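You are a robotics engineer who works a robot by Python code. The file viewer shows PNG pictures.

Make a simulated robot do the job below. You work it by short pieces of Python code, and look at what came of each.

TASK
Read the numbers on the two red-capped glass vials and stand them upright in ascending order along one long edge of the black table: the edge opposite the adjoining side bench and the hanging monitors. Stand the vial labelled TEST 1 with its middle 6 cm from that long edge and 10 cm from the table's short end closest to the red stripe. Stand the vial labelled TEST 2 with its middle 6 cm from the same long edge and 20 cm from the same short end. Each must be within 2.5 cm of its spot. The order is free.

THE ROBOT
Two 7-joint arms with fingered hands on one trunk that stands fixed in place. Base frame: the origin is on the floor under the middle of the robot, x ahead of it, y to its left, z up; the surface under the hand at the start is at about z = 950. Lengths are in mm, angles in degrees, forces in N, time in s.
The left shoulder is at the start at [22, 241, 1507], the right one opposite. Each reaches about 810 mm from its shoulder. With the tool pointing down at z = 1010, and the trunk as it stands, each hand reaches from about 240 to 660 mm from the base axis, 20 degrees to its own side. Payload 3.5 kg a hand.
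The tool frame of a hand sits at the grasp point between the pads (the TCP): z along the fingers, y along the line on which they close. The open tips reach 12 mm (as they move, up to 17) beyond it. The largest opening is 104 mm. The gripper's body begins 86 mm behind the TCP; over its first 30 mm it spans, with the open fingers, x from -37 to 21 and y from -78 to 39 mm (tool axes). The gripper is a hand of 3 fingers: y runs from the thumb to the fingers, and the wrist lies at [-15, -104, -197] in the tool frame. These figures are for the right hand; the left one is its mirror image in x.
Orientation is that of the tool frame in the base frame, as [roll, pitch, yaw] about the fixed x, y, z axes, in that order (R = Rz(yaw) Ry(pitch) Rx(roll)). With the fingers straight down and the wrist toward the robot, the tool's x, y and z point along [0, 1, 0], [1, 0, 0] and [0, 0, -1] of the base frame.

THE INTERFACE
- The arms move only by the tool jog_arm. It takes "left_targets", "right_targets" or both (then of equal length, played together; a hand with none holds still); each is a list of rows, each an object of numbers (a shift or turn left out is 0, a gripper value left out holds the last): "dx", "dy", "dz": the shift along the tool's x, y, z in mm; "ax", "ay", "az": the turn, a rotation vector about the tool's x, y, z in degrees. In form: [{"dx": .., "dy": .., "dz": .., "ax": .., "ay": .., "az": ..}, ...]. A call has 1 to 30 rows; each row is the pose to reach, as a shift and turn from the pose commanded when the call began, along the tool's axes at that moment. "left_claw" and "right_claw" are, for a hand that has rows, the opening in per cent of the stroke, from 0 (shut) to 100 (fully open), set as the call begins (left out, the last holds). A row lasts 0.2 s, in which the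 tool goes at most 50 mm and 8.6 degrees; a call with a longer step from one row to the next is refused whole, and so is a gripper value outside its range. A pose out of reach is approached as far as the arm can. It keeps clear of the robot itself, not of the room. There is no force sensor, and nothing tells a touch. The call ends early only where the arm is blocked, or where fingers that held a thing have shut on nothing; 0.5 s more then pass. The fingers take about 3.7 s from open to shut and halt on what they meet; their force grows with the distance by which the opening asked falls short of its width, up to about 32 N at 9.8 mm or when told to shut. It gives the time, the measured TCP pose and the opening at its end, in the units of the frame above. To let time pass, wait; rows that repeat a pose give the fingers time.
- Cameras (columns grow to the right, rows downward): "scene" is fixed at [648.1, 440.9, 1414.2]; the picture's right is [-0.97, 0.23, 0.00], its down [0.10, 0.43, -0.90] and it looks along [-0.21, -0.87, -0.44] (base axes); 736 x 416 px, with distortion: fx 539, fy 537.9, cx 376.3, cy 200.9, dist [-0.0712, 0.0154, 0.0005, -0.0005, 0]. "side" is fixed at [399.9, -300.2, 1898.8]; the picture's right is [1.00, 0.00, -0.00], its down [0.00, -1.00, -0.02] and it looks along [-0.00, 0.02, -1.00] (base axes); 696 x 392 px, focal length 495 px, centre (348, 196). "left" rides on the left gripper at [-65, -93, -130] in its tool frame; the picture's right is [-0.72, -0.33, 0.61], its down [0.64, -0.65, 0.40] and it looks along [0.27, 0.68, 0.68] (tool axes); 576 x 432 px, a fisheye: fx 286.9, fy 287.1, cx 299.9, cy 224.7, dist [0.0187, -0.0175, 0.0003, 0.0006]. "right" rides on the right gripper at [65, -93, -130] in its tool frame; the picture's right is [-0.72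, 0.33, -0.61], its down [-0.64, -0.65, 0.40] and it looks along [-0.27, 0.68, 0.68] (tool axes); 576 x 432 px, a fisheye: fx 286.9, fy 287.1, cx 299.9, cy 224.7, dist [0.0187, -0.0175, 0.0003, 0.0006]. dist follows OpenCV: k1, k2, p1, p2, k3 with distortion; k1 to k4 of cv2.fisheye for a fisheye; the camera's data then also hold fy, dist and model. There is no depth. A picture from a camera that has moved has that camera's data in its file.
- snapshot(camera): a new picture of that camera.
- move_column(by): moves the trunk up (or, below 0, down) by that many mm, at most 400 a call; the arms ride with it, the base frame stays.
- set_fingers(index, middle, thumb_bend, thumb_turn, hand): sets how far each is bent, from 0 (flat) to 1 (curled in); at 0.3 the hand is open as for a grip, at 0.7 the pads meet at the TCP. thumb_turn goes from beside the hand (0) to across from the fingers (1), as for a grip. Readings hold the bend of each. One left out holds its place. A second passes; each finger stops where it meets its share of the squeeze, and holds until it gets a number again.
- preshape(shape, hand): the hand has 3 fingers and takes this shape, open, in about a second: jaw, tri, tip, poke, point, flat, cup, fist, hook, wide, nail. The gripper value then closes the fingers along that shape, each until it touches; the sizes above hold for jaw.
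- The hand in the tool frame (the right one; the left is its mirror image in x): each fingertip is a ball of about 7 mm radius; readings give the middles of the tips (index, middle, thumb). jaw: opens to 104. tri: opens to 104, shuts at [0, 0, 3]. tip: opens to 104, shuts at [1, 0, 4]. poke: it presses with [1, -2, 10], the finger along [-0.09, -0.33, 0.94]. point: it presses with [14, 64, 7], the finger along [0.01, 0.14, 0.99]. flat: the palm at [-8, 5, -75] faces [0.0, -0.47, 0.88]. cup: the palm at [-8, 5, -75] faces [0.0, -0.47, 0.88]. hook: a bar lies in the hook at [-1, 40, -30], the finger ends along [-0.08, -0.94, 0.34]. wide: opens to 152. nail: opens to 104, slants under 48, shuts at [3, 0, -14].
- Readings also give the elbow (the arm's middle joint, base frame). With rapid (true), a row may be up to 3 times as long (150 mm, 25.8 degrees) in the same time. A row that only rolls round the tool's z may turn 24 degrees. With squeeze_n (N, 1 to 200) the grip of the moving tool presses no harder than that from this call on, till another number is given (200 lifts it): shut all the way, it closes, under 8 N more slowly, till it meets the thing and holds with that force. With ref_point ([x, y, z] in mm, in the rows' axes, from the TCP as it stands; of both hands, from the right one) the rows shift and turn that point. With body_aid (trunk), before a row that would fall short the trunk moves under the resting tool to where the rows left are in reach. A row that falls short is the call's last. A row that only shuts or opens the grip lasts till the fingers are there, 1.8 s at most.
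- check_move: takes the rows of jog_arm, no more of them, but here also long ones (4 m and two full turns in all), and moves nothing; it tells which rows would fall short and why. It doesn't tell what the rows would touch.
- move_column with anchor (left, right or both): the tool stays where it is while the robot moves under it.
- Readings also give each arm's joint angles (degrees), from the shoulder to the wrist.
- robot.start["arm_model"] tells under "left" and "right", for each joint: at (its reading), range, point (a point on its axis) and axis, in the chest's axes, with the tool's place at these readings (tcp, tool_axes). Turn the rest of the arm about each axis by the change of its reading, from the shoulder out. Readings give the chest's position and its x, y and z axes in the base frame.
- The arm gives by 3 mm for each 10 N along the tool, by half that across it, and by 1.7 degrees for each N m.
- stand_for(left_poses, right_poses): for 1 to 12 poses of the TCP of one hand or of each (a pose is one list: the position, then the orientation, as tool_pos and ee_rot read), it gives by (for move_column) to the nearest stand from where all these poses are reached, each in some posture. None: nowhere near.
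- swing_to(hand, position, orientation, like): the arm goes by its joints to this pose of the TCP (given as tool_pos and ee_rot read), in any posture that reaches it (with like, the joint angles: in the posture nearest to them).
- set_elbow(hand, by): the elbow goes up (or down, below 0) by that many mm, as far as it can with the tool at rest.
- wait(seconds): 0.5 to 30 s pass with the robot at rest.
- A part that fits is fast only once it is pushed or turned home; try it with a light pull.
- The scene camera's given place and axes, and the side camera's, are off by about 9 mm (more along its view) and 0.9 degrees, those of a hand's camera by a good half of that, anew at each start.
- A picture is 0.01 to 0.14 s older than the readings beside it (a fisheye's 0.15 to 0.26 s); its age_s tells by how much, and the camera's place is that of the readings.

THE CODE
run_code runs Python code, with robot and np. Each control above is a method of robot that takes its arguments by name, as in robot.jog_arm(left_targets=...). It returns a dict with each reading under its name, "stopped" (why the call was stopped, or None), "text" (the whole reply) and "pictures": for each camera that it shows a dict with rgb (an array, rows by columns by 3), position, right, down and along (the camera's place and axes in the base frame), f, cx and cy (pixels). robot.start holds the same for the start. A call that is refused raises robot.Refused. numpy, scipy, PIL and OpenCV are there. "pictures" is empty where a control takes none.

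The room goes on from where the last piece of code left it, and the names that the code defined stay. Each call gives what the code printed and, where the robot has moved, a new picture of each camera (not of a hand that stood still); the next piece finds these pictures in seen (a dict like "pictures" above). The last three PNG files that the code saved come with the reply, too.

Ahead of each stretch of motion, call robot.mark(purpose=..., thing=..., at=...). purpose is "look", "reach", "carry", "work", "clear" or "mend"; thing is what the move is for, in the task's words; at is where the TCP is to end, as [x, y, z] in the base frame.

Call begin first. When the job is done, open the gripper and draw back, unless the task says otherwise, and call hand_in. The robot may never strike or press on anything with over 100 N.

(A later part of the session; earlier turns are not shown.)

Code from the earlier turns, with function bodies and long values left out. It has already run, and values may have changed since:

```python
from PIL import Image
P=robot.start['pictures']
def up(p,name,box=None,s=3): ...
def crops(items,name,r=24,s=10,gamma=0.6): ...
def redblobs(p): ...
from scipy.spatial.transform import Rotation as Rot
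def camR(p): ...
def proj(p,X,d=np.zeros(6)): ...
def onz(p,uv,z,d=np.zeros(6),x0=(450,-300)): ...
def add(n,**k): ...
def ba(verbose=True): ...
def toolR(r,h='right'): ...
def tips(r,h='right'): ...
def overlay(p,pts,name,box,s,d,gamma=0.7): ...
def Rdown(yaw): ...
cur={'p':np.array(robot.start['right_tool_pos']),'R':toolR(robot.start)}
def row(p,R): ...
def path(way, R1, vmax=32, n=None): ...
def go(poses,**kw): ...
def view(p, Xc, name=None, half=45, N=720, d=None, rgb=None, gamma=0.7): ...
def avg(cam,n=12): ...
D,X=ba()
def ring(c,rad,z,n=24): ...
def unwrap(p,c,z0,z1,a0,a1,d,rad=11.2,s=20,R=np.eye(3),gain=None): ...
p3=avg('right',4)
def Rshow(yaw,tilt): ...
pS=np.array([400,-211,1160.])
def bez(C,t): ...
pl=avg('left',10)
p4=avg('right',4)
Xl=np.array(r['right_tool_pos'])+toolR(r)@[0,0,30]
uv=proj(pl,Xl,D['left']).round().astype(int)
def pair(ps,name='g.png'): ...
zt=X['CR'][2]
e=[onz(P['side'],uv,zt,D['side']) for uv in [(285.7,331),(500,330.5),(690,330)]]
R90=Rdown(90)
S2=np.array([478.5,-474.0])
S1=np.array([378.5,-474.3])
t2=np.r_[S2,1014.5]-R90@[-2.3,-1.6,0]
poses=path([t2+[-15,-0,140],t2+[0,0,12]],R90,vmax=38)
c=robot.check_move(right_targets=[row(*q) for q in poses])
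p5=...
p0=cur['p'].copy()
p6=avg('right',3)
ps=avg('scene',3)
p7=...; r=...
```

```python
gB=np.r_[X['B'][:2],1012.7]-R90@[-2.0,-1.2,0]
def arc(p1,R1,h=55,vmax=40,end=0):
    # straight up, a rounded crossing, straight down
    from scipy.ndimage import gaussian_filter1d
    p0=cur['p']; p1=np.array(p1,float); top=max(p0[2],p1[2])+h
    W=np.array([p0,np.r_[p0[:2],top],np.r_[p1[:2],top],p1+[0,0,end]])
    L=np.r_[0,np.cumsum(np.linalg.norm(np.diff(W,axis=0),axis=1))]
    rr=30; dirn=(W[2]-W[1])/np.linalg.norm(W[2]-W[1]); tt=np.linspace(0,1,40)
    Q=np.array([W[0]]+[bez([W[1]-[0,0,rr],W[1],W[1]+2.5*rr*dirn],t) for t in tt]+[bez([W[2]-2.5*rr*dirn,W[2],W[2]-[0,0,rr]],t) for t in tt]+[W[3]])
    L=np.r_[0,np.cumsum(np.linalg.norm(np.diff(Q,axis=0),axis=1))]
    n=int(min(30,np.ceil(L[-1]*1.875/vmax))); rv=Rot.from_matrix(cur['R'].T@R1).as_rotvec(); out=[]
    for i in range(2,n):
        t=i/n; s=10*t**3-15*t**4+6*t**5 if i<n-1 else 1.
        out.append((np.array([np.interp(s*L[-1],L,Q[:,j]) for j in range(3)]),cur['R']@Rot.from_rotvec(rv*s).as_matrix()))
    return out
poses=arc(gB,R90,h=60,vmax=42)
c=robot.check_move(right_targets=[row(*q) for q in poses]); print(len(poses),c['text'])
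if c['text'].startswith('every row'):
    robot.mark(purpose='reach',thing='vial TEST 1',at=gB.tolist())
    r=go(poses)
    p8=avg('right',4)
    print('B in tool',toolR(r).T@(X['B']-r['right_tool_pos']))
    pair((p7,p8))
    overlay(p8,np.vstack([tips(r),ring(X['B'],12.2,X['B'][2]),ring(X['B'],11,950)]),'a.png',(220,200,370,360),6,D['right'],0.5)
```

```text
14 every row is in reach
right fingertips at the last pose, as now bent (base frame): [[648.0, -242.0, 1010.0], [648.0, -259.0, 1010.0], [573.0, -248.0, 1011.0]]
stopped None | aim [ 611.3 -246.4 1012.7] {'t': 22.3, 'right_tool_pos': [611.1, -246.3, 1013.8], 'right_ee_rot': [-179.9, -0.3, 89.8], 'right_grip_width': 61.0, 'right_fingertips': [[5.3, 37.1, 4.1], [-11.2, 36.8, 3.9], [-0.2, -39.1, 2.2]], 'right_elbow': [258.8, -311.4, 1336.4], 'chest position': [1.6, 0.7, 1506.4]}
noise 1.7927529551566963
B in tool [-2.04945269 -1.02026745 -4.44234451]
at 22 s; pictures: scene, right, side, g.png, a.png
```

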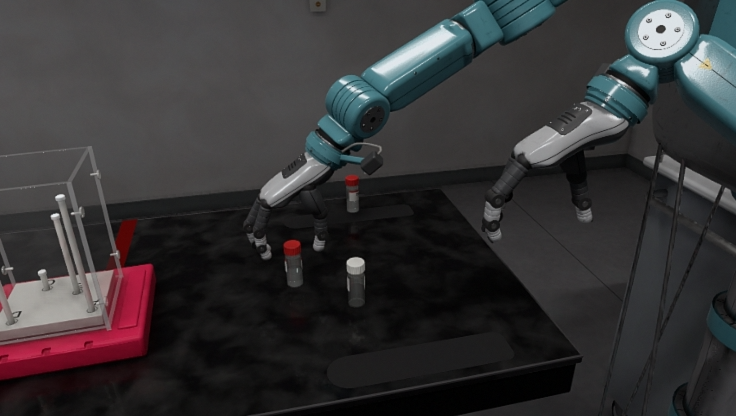

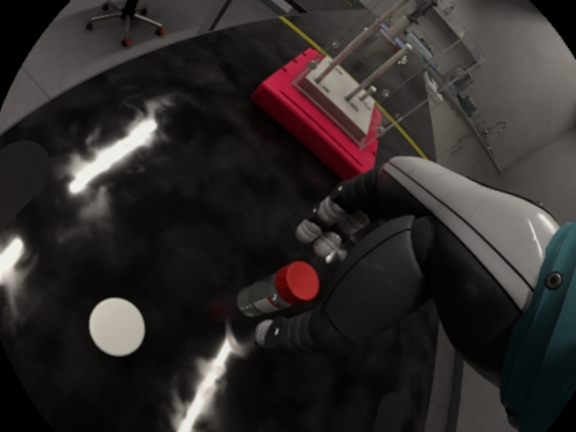

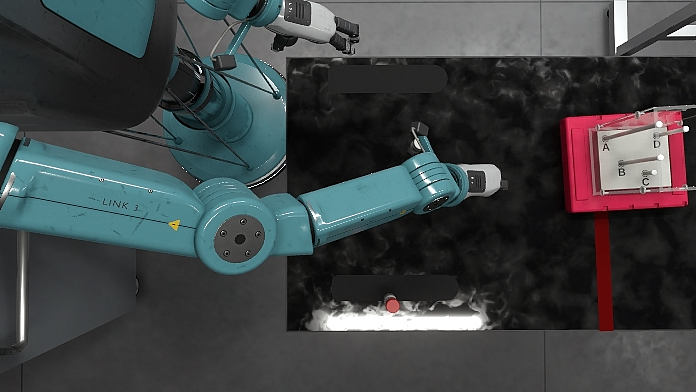

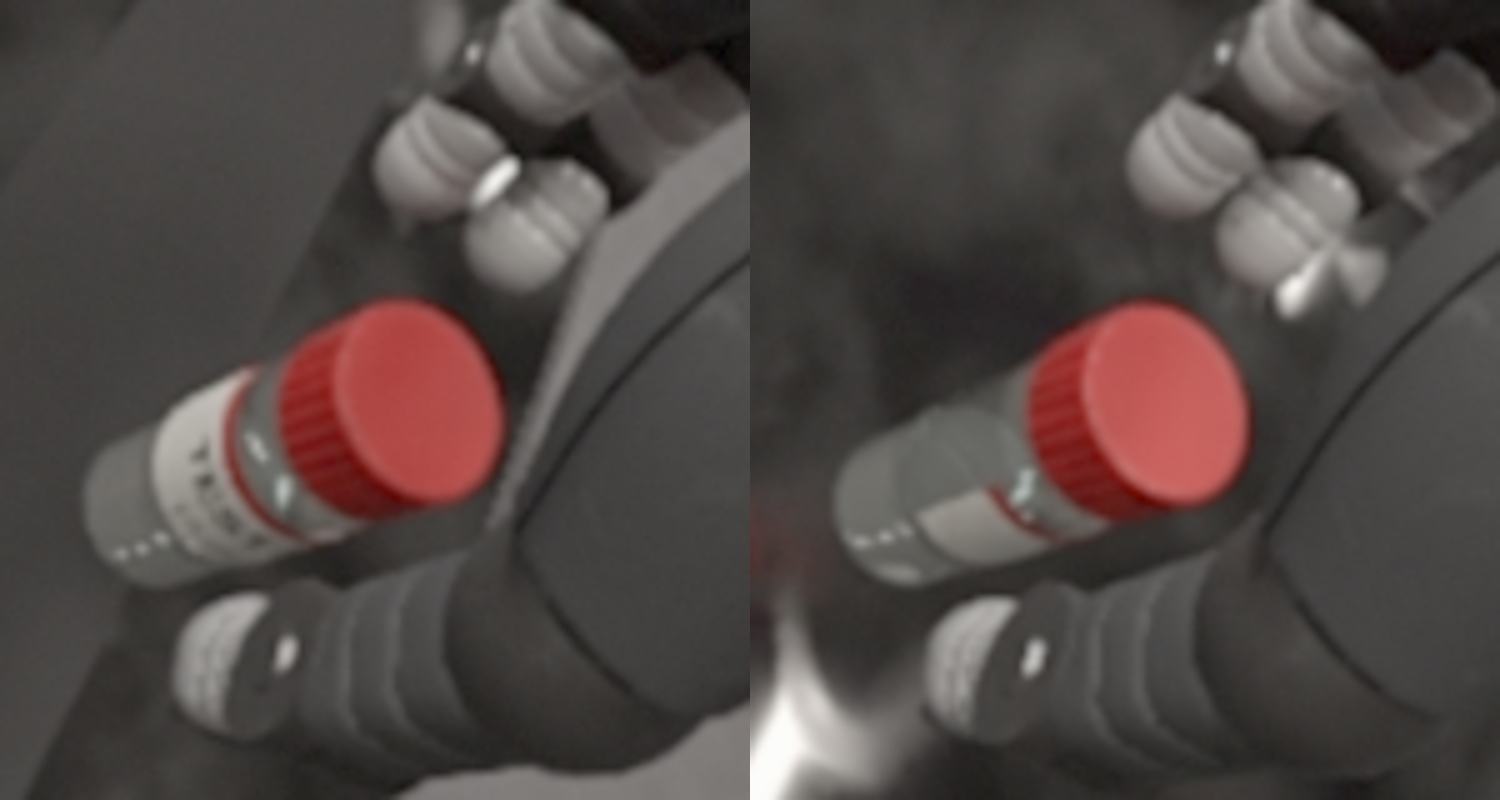

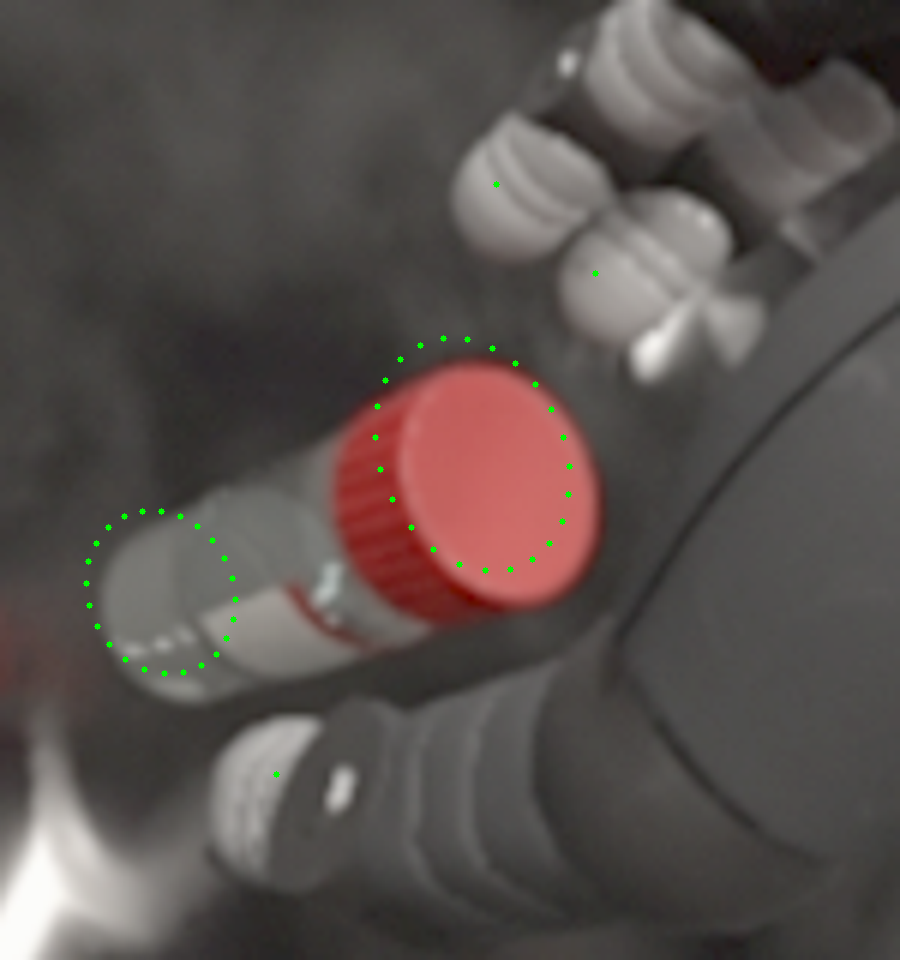

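```python
r=go([(cur['p'],R90)],right_claw=0,squeeze_n=12)
p9=avg('right',4); pair((p3,p9))
ps=avg('scene',3); up(ps,'s.png',(240,200,380,310),7)
graspB=np.array(r['right_tool_pos'])
```

```text
stopped None | aim [ 611.3 -246.4 1012.7] {'t': 24.8, 'right_tool_pos': [611.3, -245.8, 1013.4], 'right_ee_rot': [-179.9, -0.3, 89.8], 'right_grip_width': 14.6, 'right_fingertips': [[6.7, 12.0, 4.4], [-11.6, 14.4, 4.3], [-0.6, -17.5, 3.3]], 'right_elbow': [258.5, -316.0, 1334.8], 'chest position': [1.6, 0.8, 1506.4]}
noise 1.5607573886074415
noise 0.5371504797994621
at 25 s; pictures: scene, right, side, g.png, s.png
```

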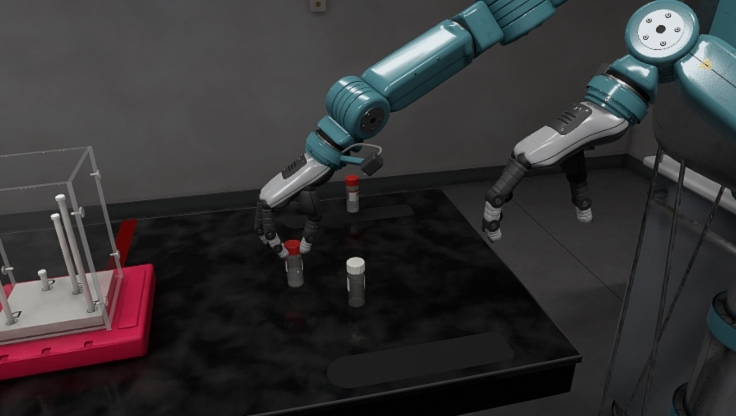

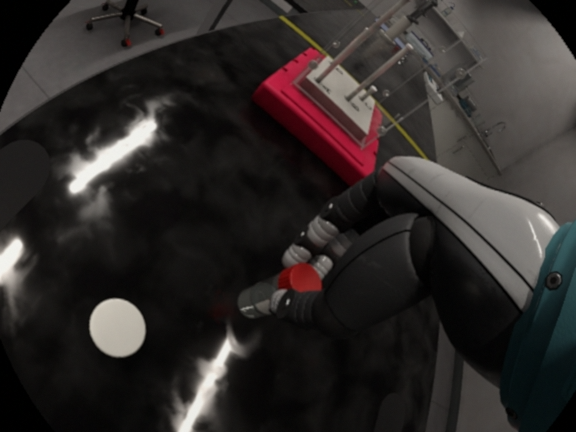

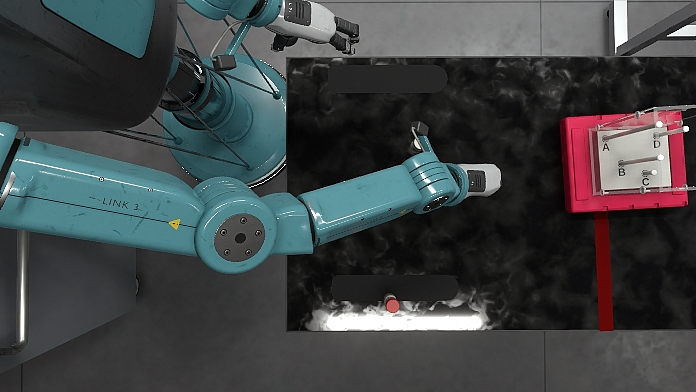

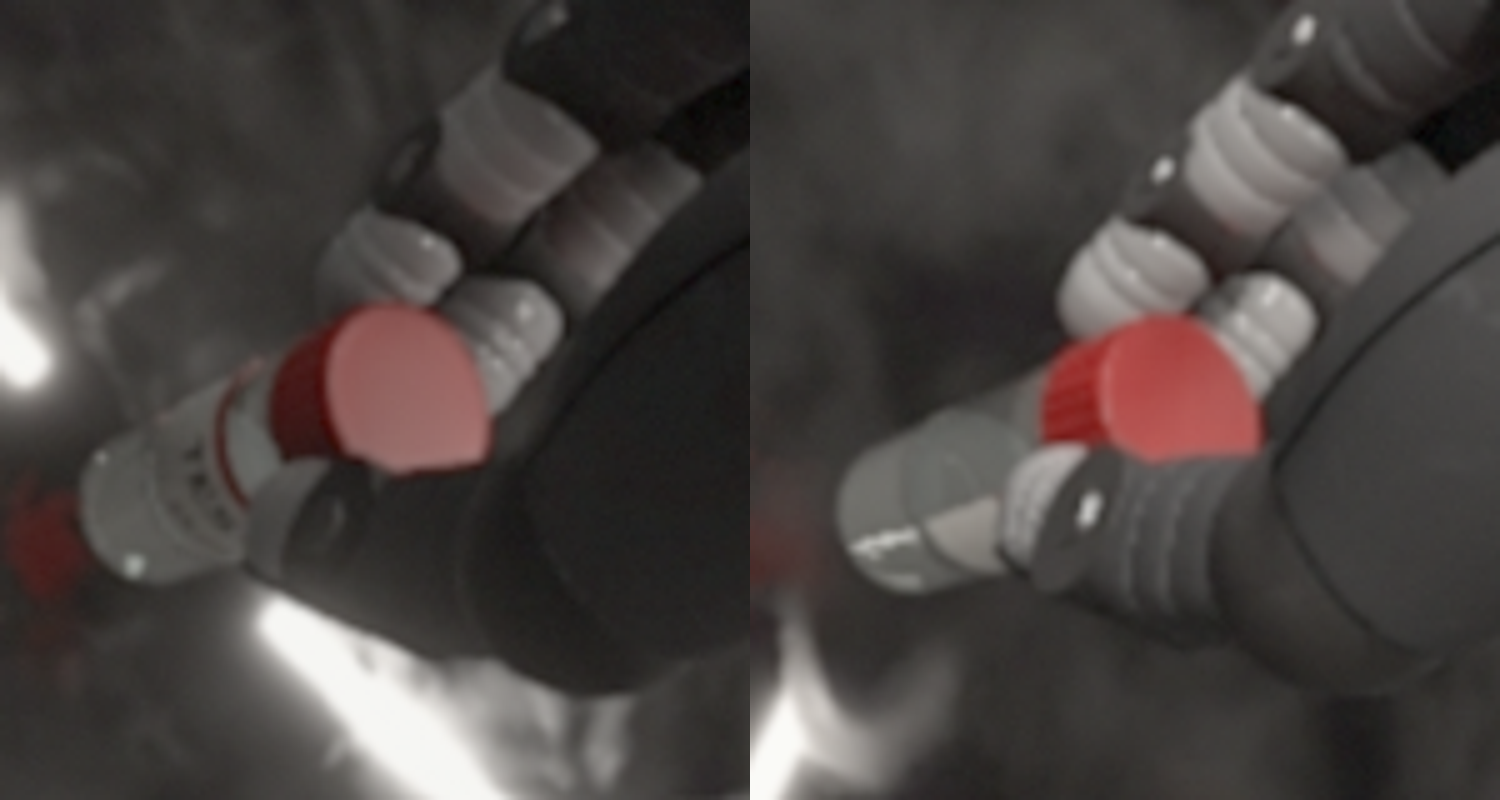

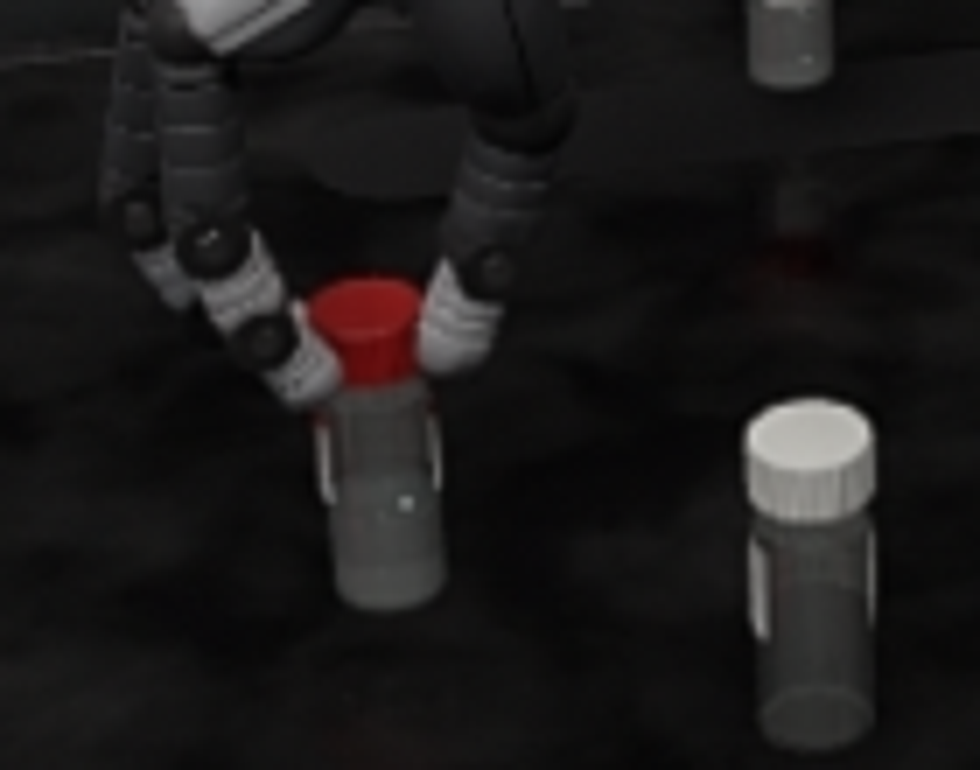

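```python
t1=np.r_[S1,1012.0]-R90@[-3.0,-1.6,0]
poses=arc(t1,R90,h=85,vmax=38,end=9)
c=robot.check_move(right_targets=[row(*q) for q in poses]); print(len(poses),c['text'])
if c['text'].startswith('every row'):
    robot.mark(purpose='carry',thing='vial TEST 1',at=t1.tolist())
    r=go(poses)
    p10=avg('right',4); pair((p9,p10))
    ps=avg('scene',3); overlay(ps,np.vstack([ring(S1,12,zt,8),tips(r)]),'s.png',(300,140,480,240),8,D['scene'],0.5)
```

```text
21 every row is in reach
right fingertips at the last pose, as now bent (base frame): [[392.0, -466.0, 1018.0], [394.0, -484.0, 1018.0], [362.0, -472.0, 1019.0]]
stopped None | aim [ 380.1 -471.3 1021. ] {'t': 29.4, 'right_tool_pos': [381.6, -472.1, 1022.3], 'right_ee_rot': [180.0, 0.1, 89.8], 'right_grip_width': 14.8, 'right_fingertips': [[6.7, 12.0, 4.4], [-10.8, 13.9, 4.0], [-0.6, -17.5, 3.3]], 'right_elbow': [71.9, -521.3, 1413.0], 'chest position': [1.7, 0.8, 1506.6]}
noise 0.728216077084986
noise 0.5364354593195647
at 29 s; pictures: scene, right, side, g.png, s.png
```

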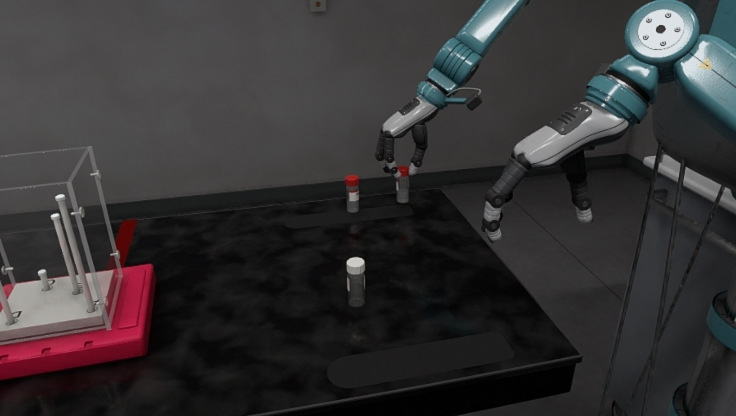

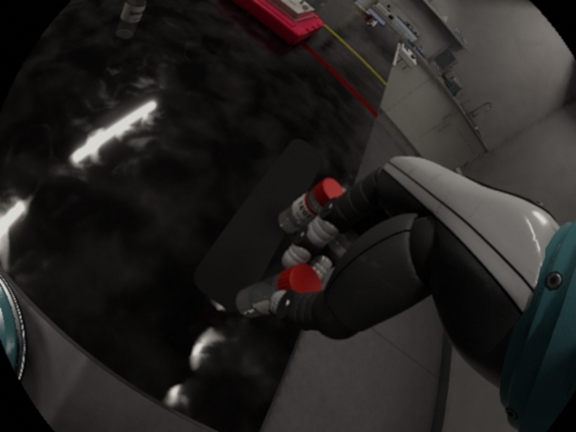

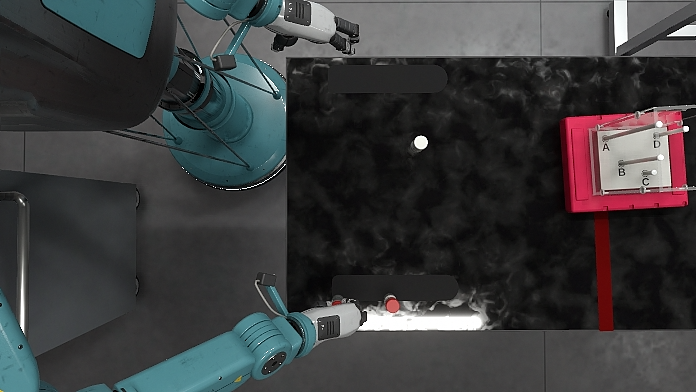

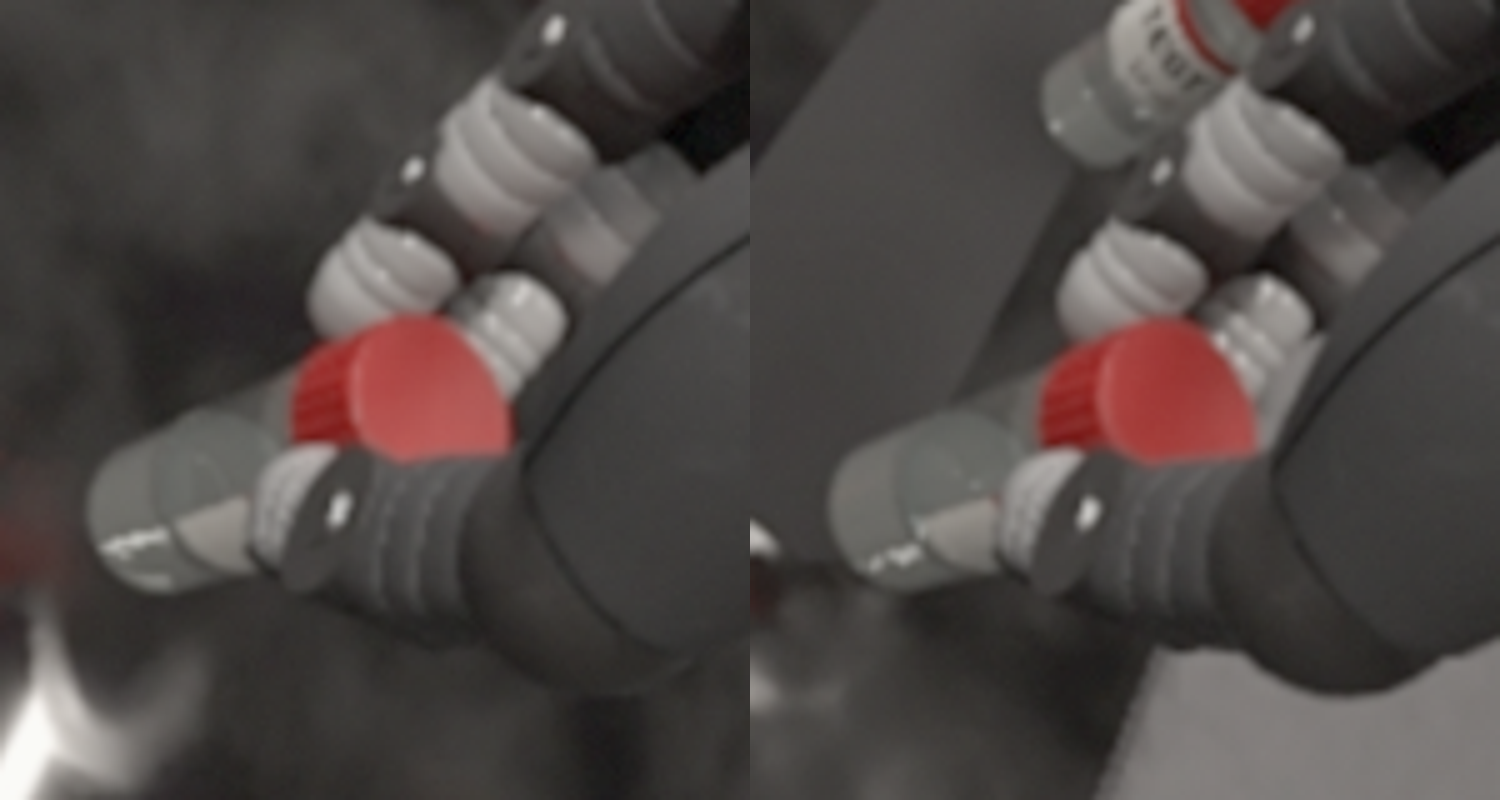

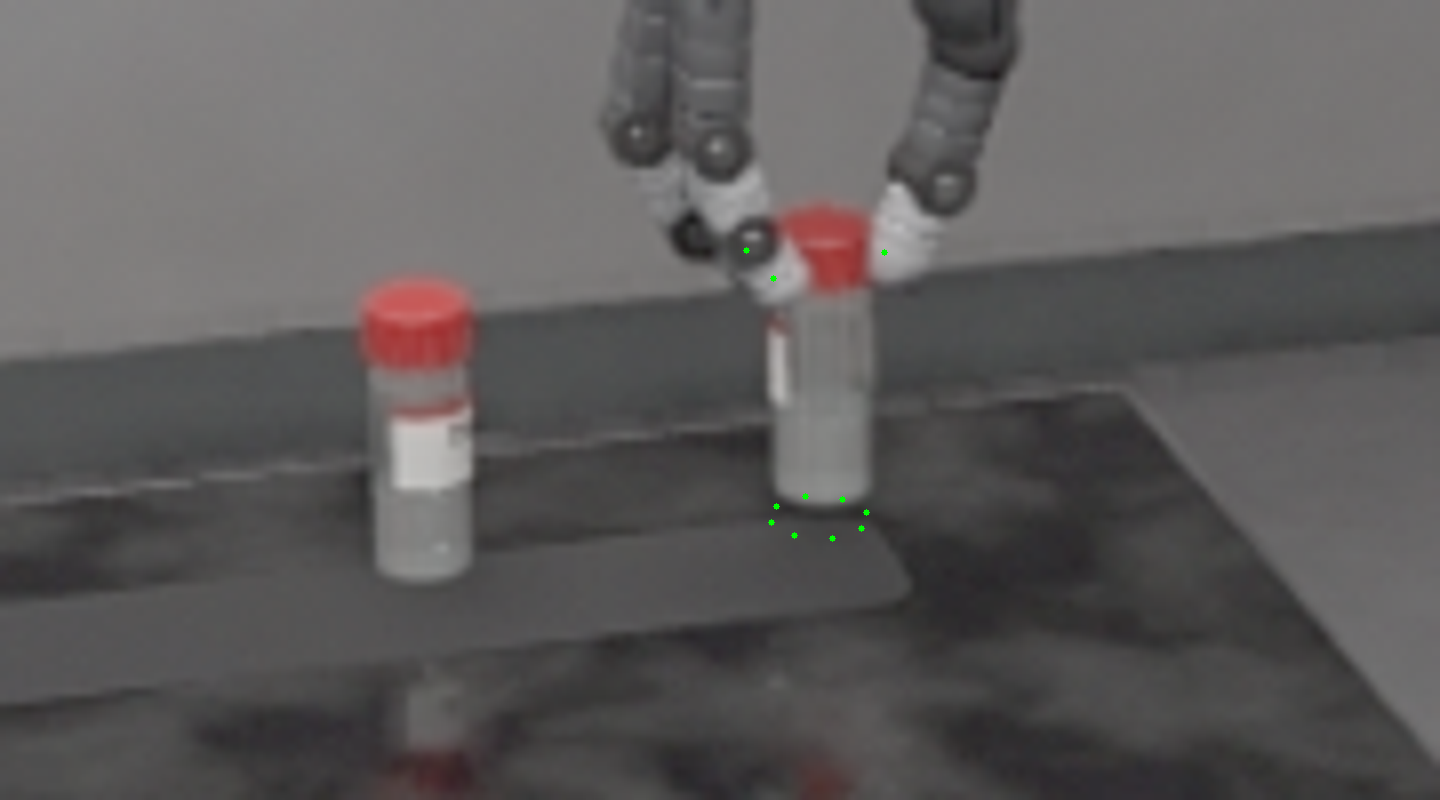

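```python
p0=cur['p'].copy()
robot.mark(purpose='carry',thing='vial TEST 1',at=(p0+[0,0,-8.8]).tolist())
r=go([(p0+[0,0,-d],R90) for d in (3,6,7.8,8.8)])
if r['right_tool_pos'][2]<1014.8:
    robot.mark(purpose='clear',thing='vial TEST 1',at=cur['p'].tolist())
    r=go([(cur['p'],R90)],right_claw=52)
p11=avg('right',3); pair((p10,p11))
ps=avg('scene',3); overlay(ps,np.vstack([ring(S1,12,zt,8),tips(r)]),'s.png',(300,140,480,240),8,D['scene'],0.5)
```

```text
stopped None | aim [ 380.1 -471.3 1012.2] {'t': 30.6, 'right_tool_pos': [380.1, -472.0, 1013.7], 'right_ee_rot': [180.0, 0.1, 89.8], 'right_grip_width': 12.7, 'right_fingertips': [[5.2, 11.7, 3.9], [-12.3, 13.1, 4.7], [1.4, -17.4, 2.6]], 'right_elbow': [81.6, -521.0, 1406.2], 'chest position': [1.7, 0.8, 1506.7]}
stopped None | aim [ 380.1 -471.3 1012.2] {'t': 32.2, 'right_tool_pos': [380.2, -472.9, 1012.5], 'right_ee_rot': [180.0, 0.1, 89.8], 'right_grip_width': 53.2, 'right_fingertips': [[5.9, 34.0, 3.8], [-11.4, 34.0, 4.6], [-0.3, -35.1, 2.7]], 'right_elbow': [81.6, -521.0, 1406.2], 'chest position': [1.7, 0.8, 1506.7]}
noise 2.006583766723509
noise 0.5370479653828484
at 32 s; pictures: scene, right, side, g.png, s.png
```

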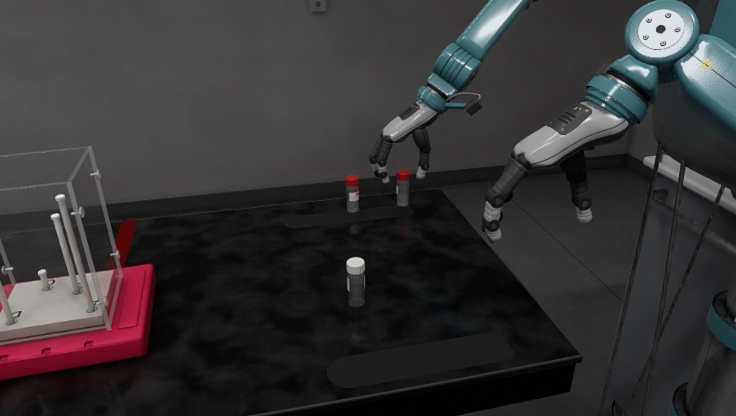

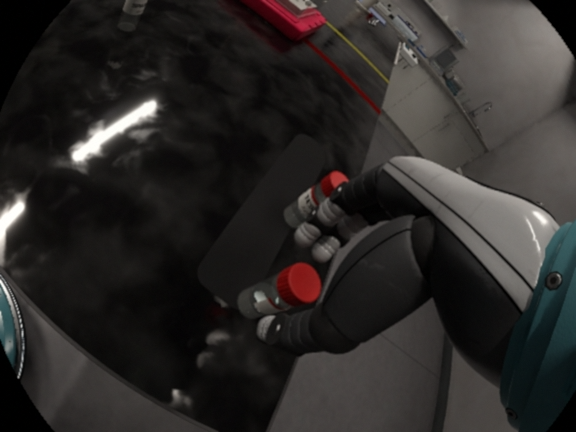

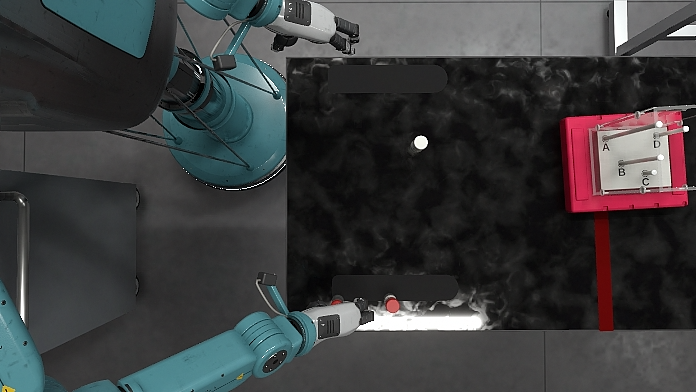

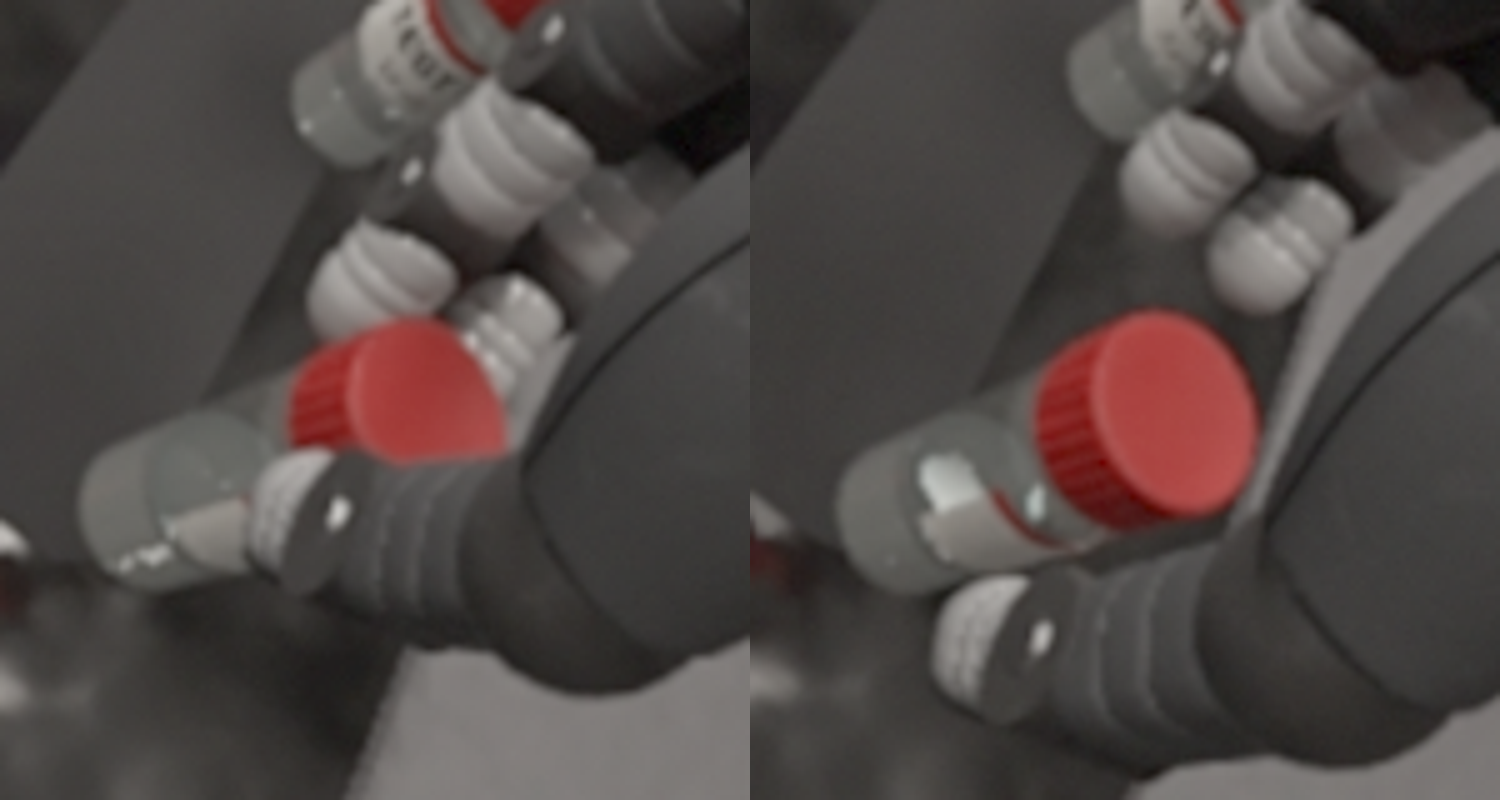

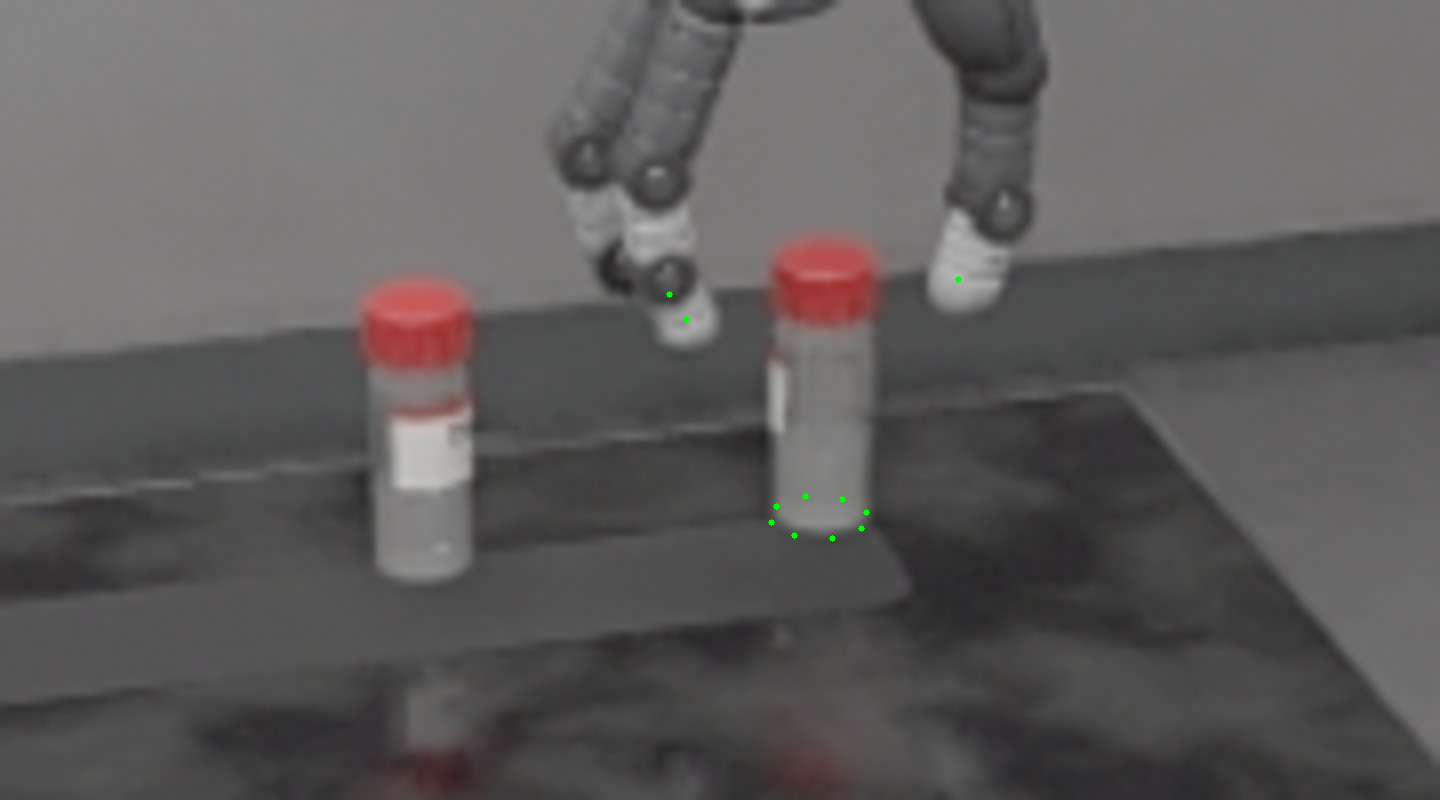

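```python
pe=np.array([290,-440,1180.])
poses=path([cur['p']+[0,0,70],cur['p']+[0,0,130],pe],R90,vmax=36)
c=robot.check_move(right_targets=[row(*q) for q in poses]); print(len(poses),c['text'])
if c['text'].startswith('every row'):
    robot.mark(purpose='clear',thing='vial TEST 1',at=pe.tolist())
    r=go(poses,right_claw=100)
sd=avg('side',4)
for st_,c_ in redblobs(sd):
    if c_[0]<520:
        q=onz(sd,c_,X['A'][2],D['side']); print(st_,c_,q.round(1),'from short end / long edge:',(q-X['CR'])[:2].round(1))
up(sd,'side.png',(260,40,560,350),3)
up(avg('scene',3),'s.png',(280,150,480,320),5)
```

```text
10 every row is in reach
right fingertips at the last pose, as now bent (base frame): [[324.0, -435.0, 1177.0], [324.0, -452.0, 1177.0], [255.0, -441.0, 1178.0]]
stopped None | aim [ 290. -440. 1180.] {'t': 34.6, 'right_tool_pos': [289.0, -442.4, 1180.8], 'right_ee_rot': [180.0, 0.1, 89.8], 'right_grip_width': 103.0, 'right_fingertips': [[6.1, 53.8, 4.0], [-10.9, 58.4, 4.2], [0.9, -59.2, 2.0]], 'right_elbow': [-11.1, -538.4, 1563.0], 'chest position': [1.6, -0.4, 1506.9]}
noise 0.6174226431598018
[331, 301, 11, 11, 78] [336.1, 305.6] [ 377.5 -472.4 1018.3] from short end / long edge: [99.1 62.5]
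noise 0.5374517393068922
at 35 s; pictures: scene, right, side, side.png, s.png
```

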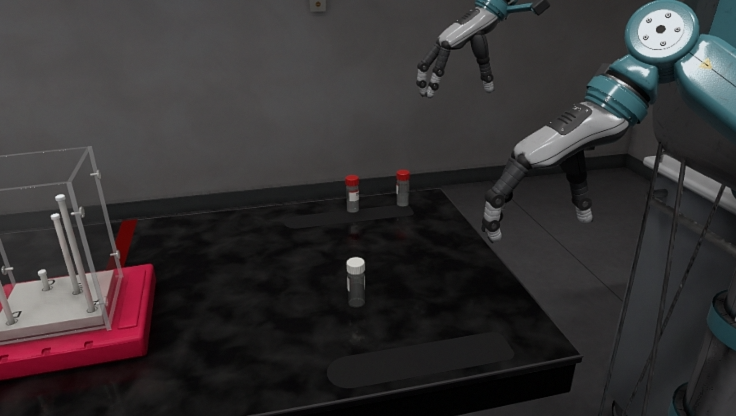

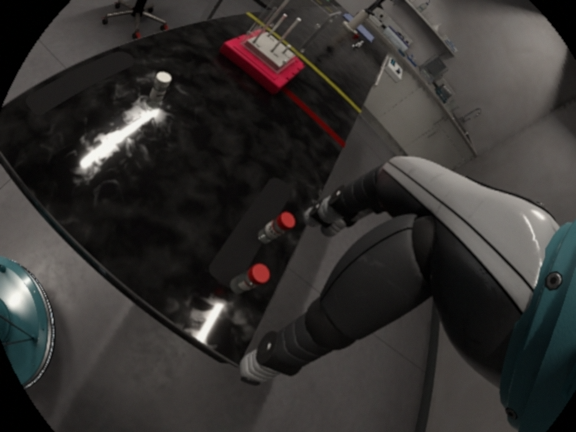

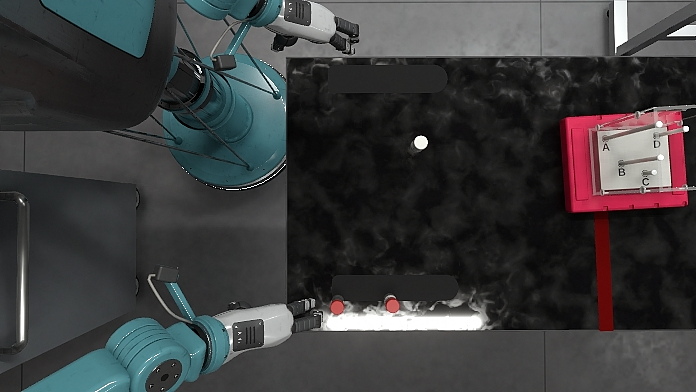

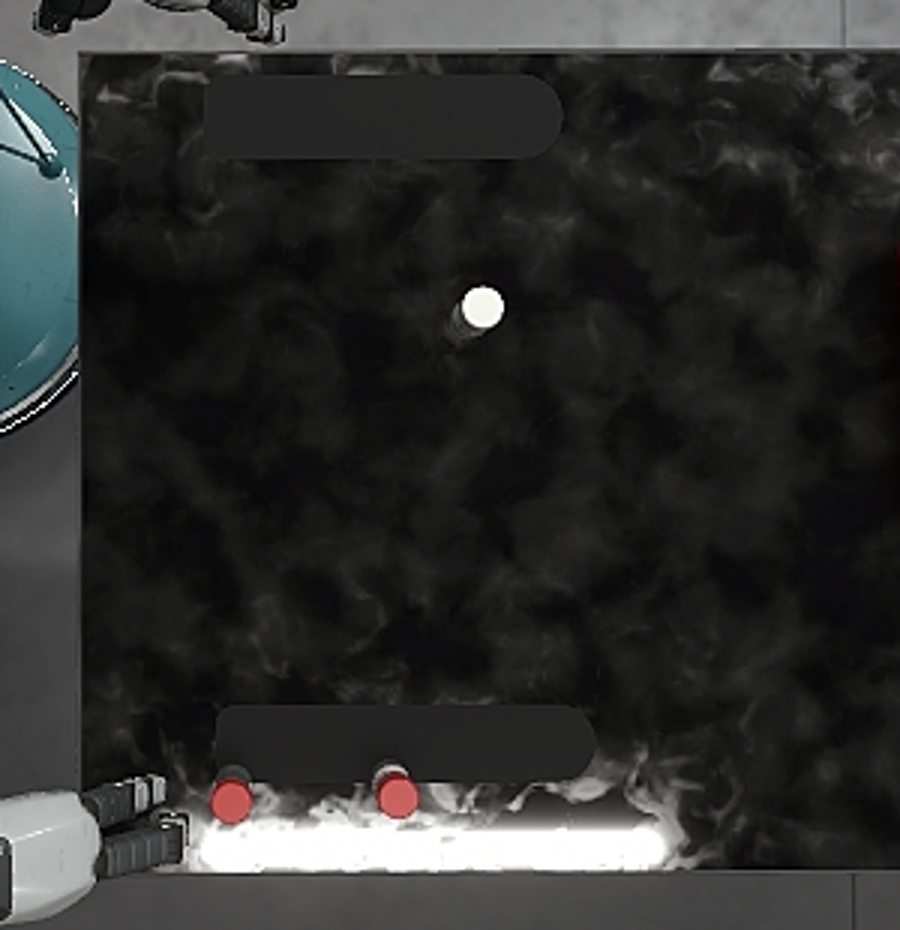

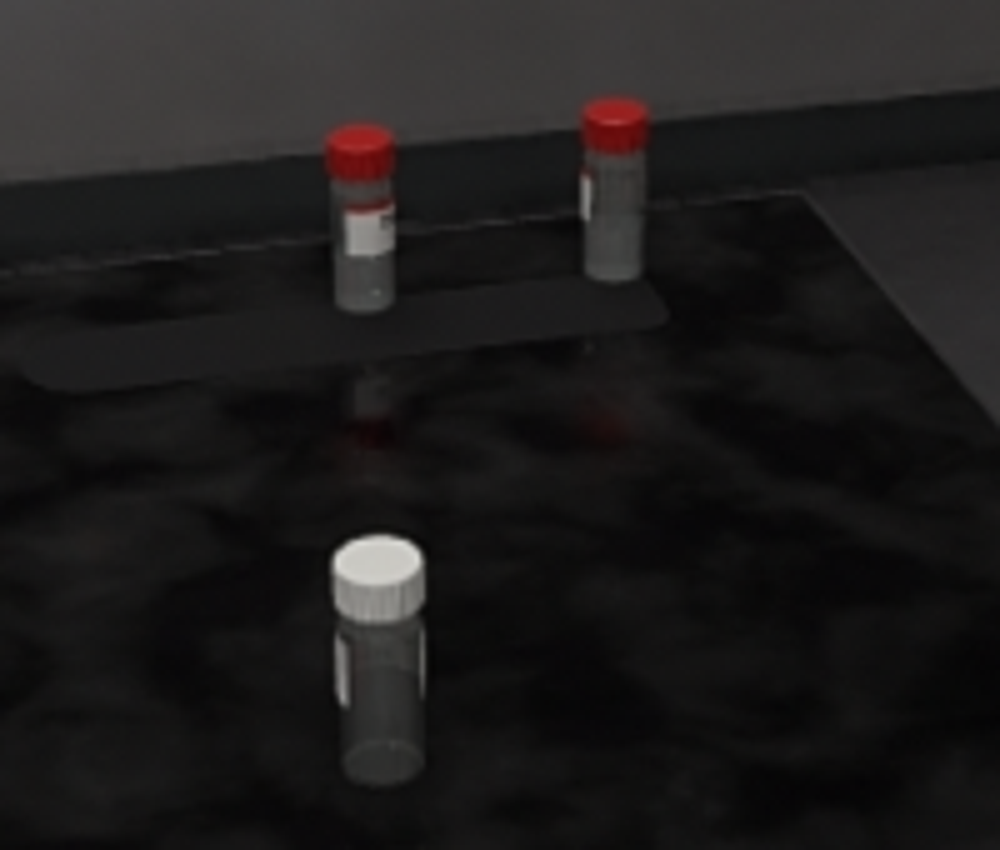

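```python
for nm,(a,b) in {'TEST 1':(231,803),'TEST 2':(398,799),'white':(483,307)}.items():
    q=onz(sd,(260+a/3-.5,40+b/3-.5),X['A'][2],D['side']); print(nm,q.round(1),(q-X['CR'])[:2].round(1))
print(X['W'])
```

```text
TEST 1 [ 378.2 -475.2 1018.3] [99.8 59.7]
TEST 2 [ 477.8 -472.7 1018.3] [199.4  62.2]
white [ 529.4 -178.3 1018.3] [250.9 356.5]
[ 529.61966931 -178.17543393 1018.50247199]
at 35 s; pictures: none, as the robot has not moved
```

Request:
hand_in()

```text
Handed in.
```

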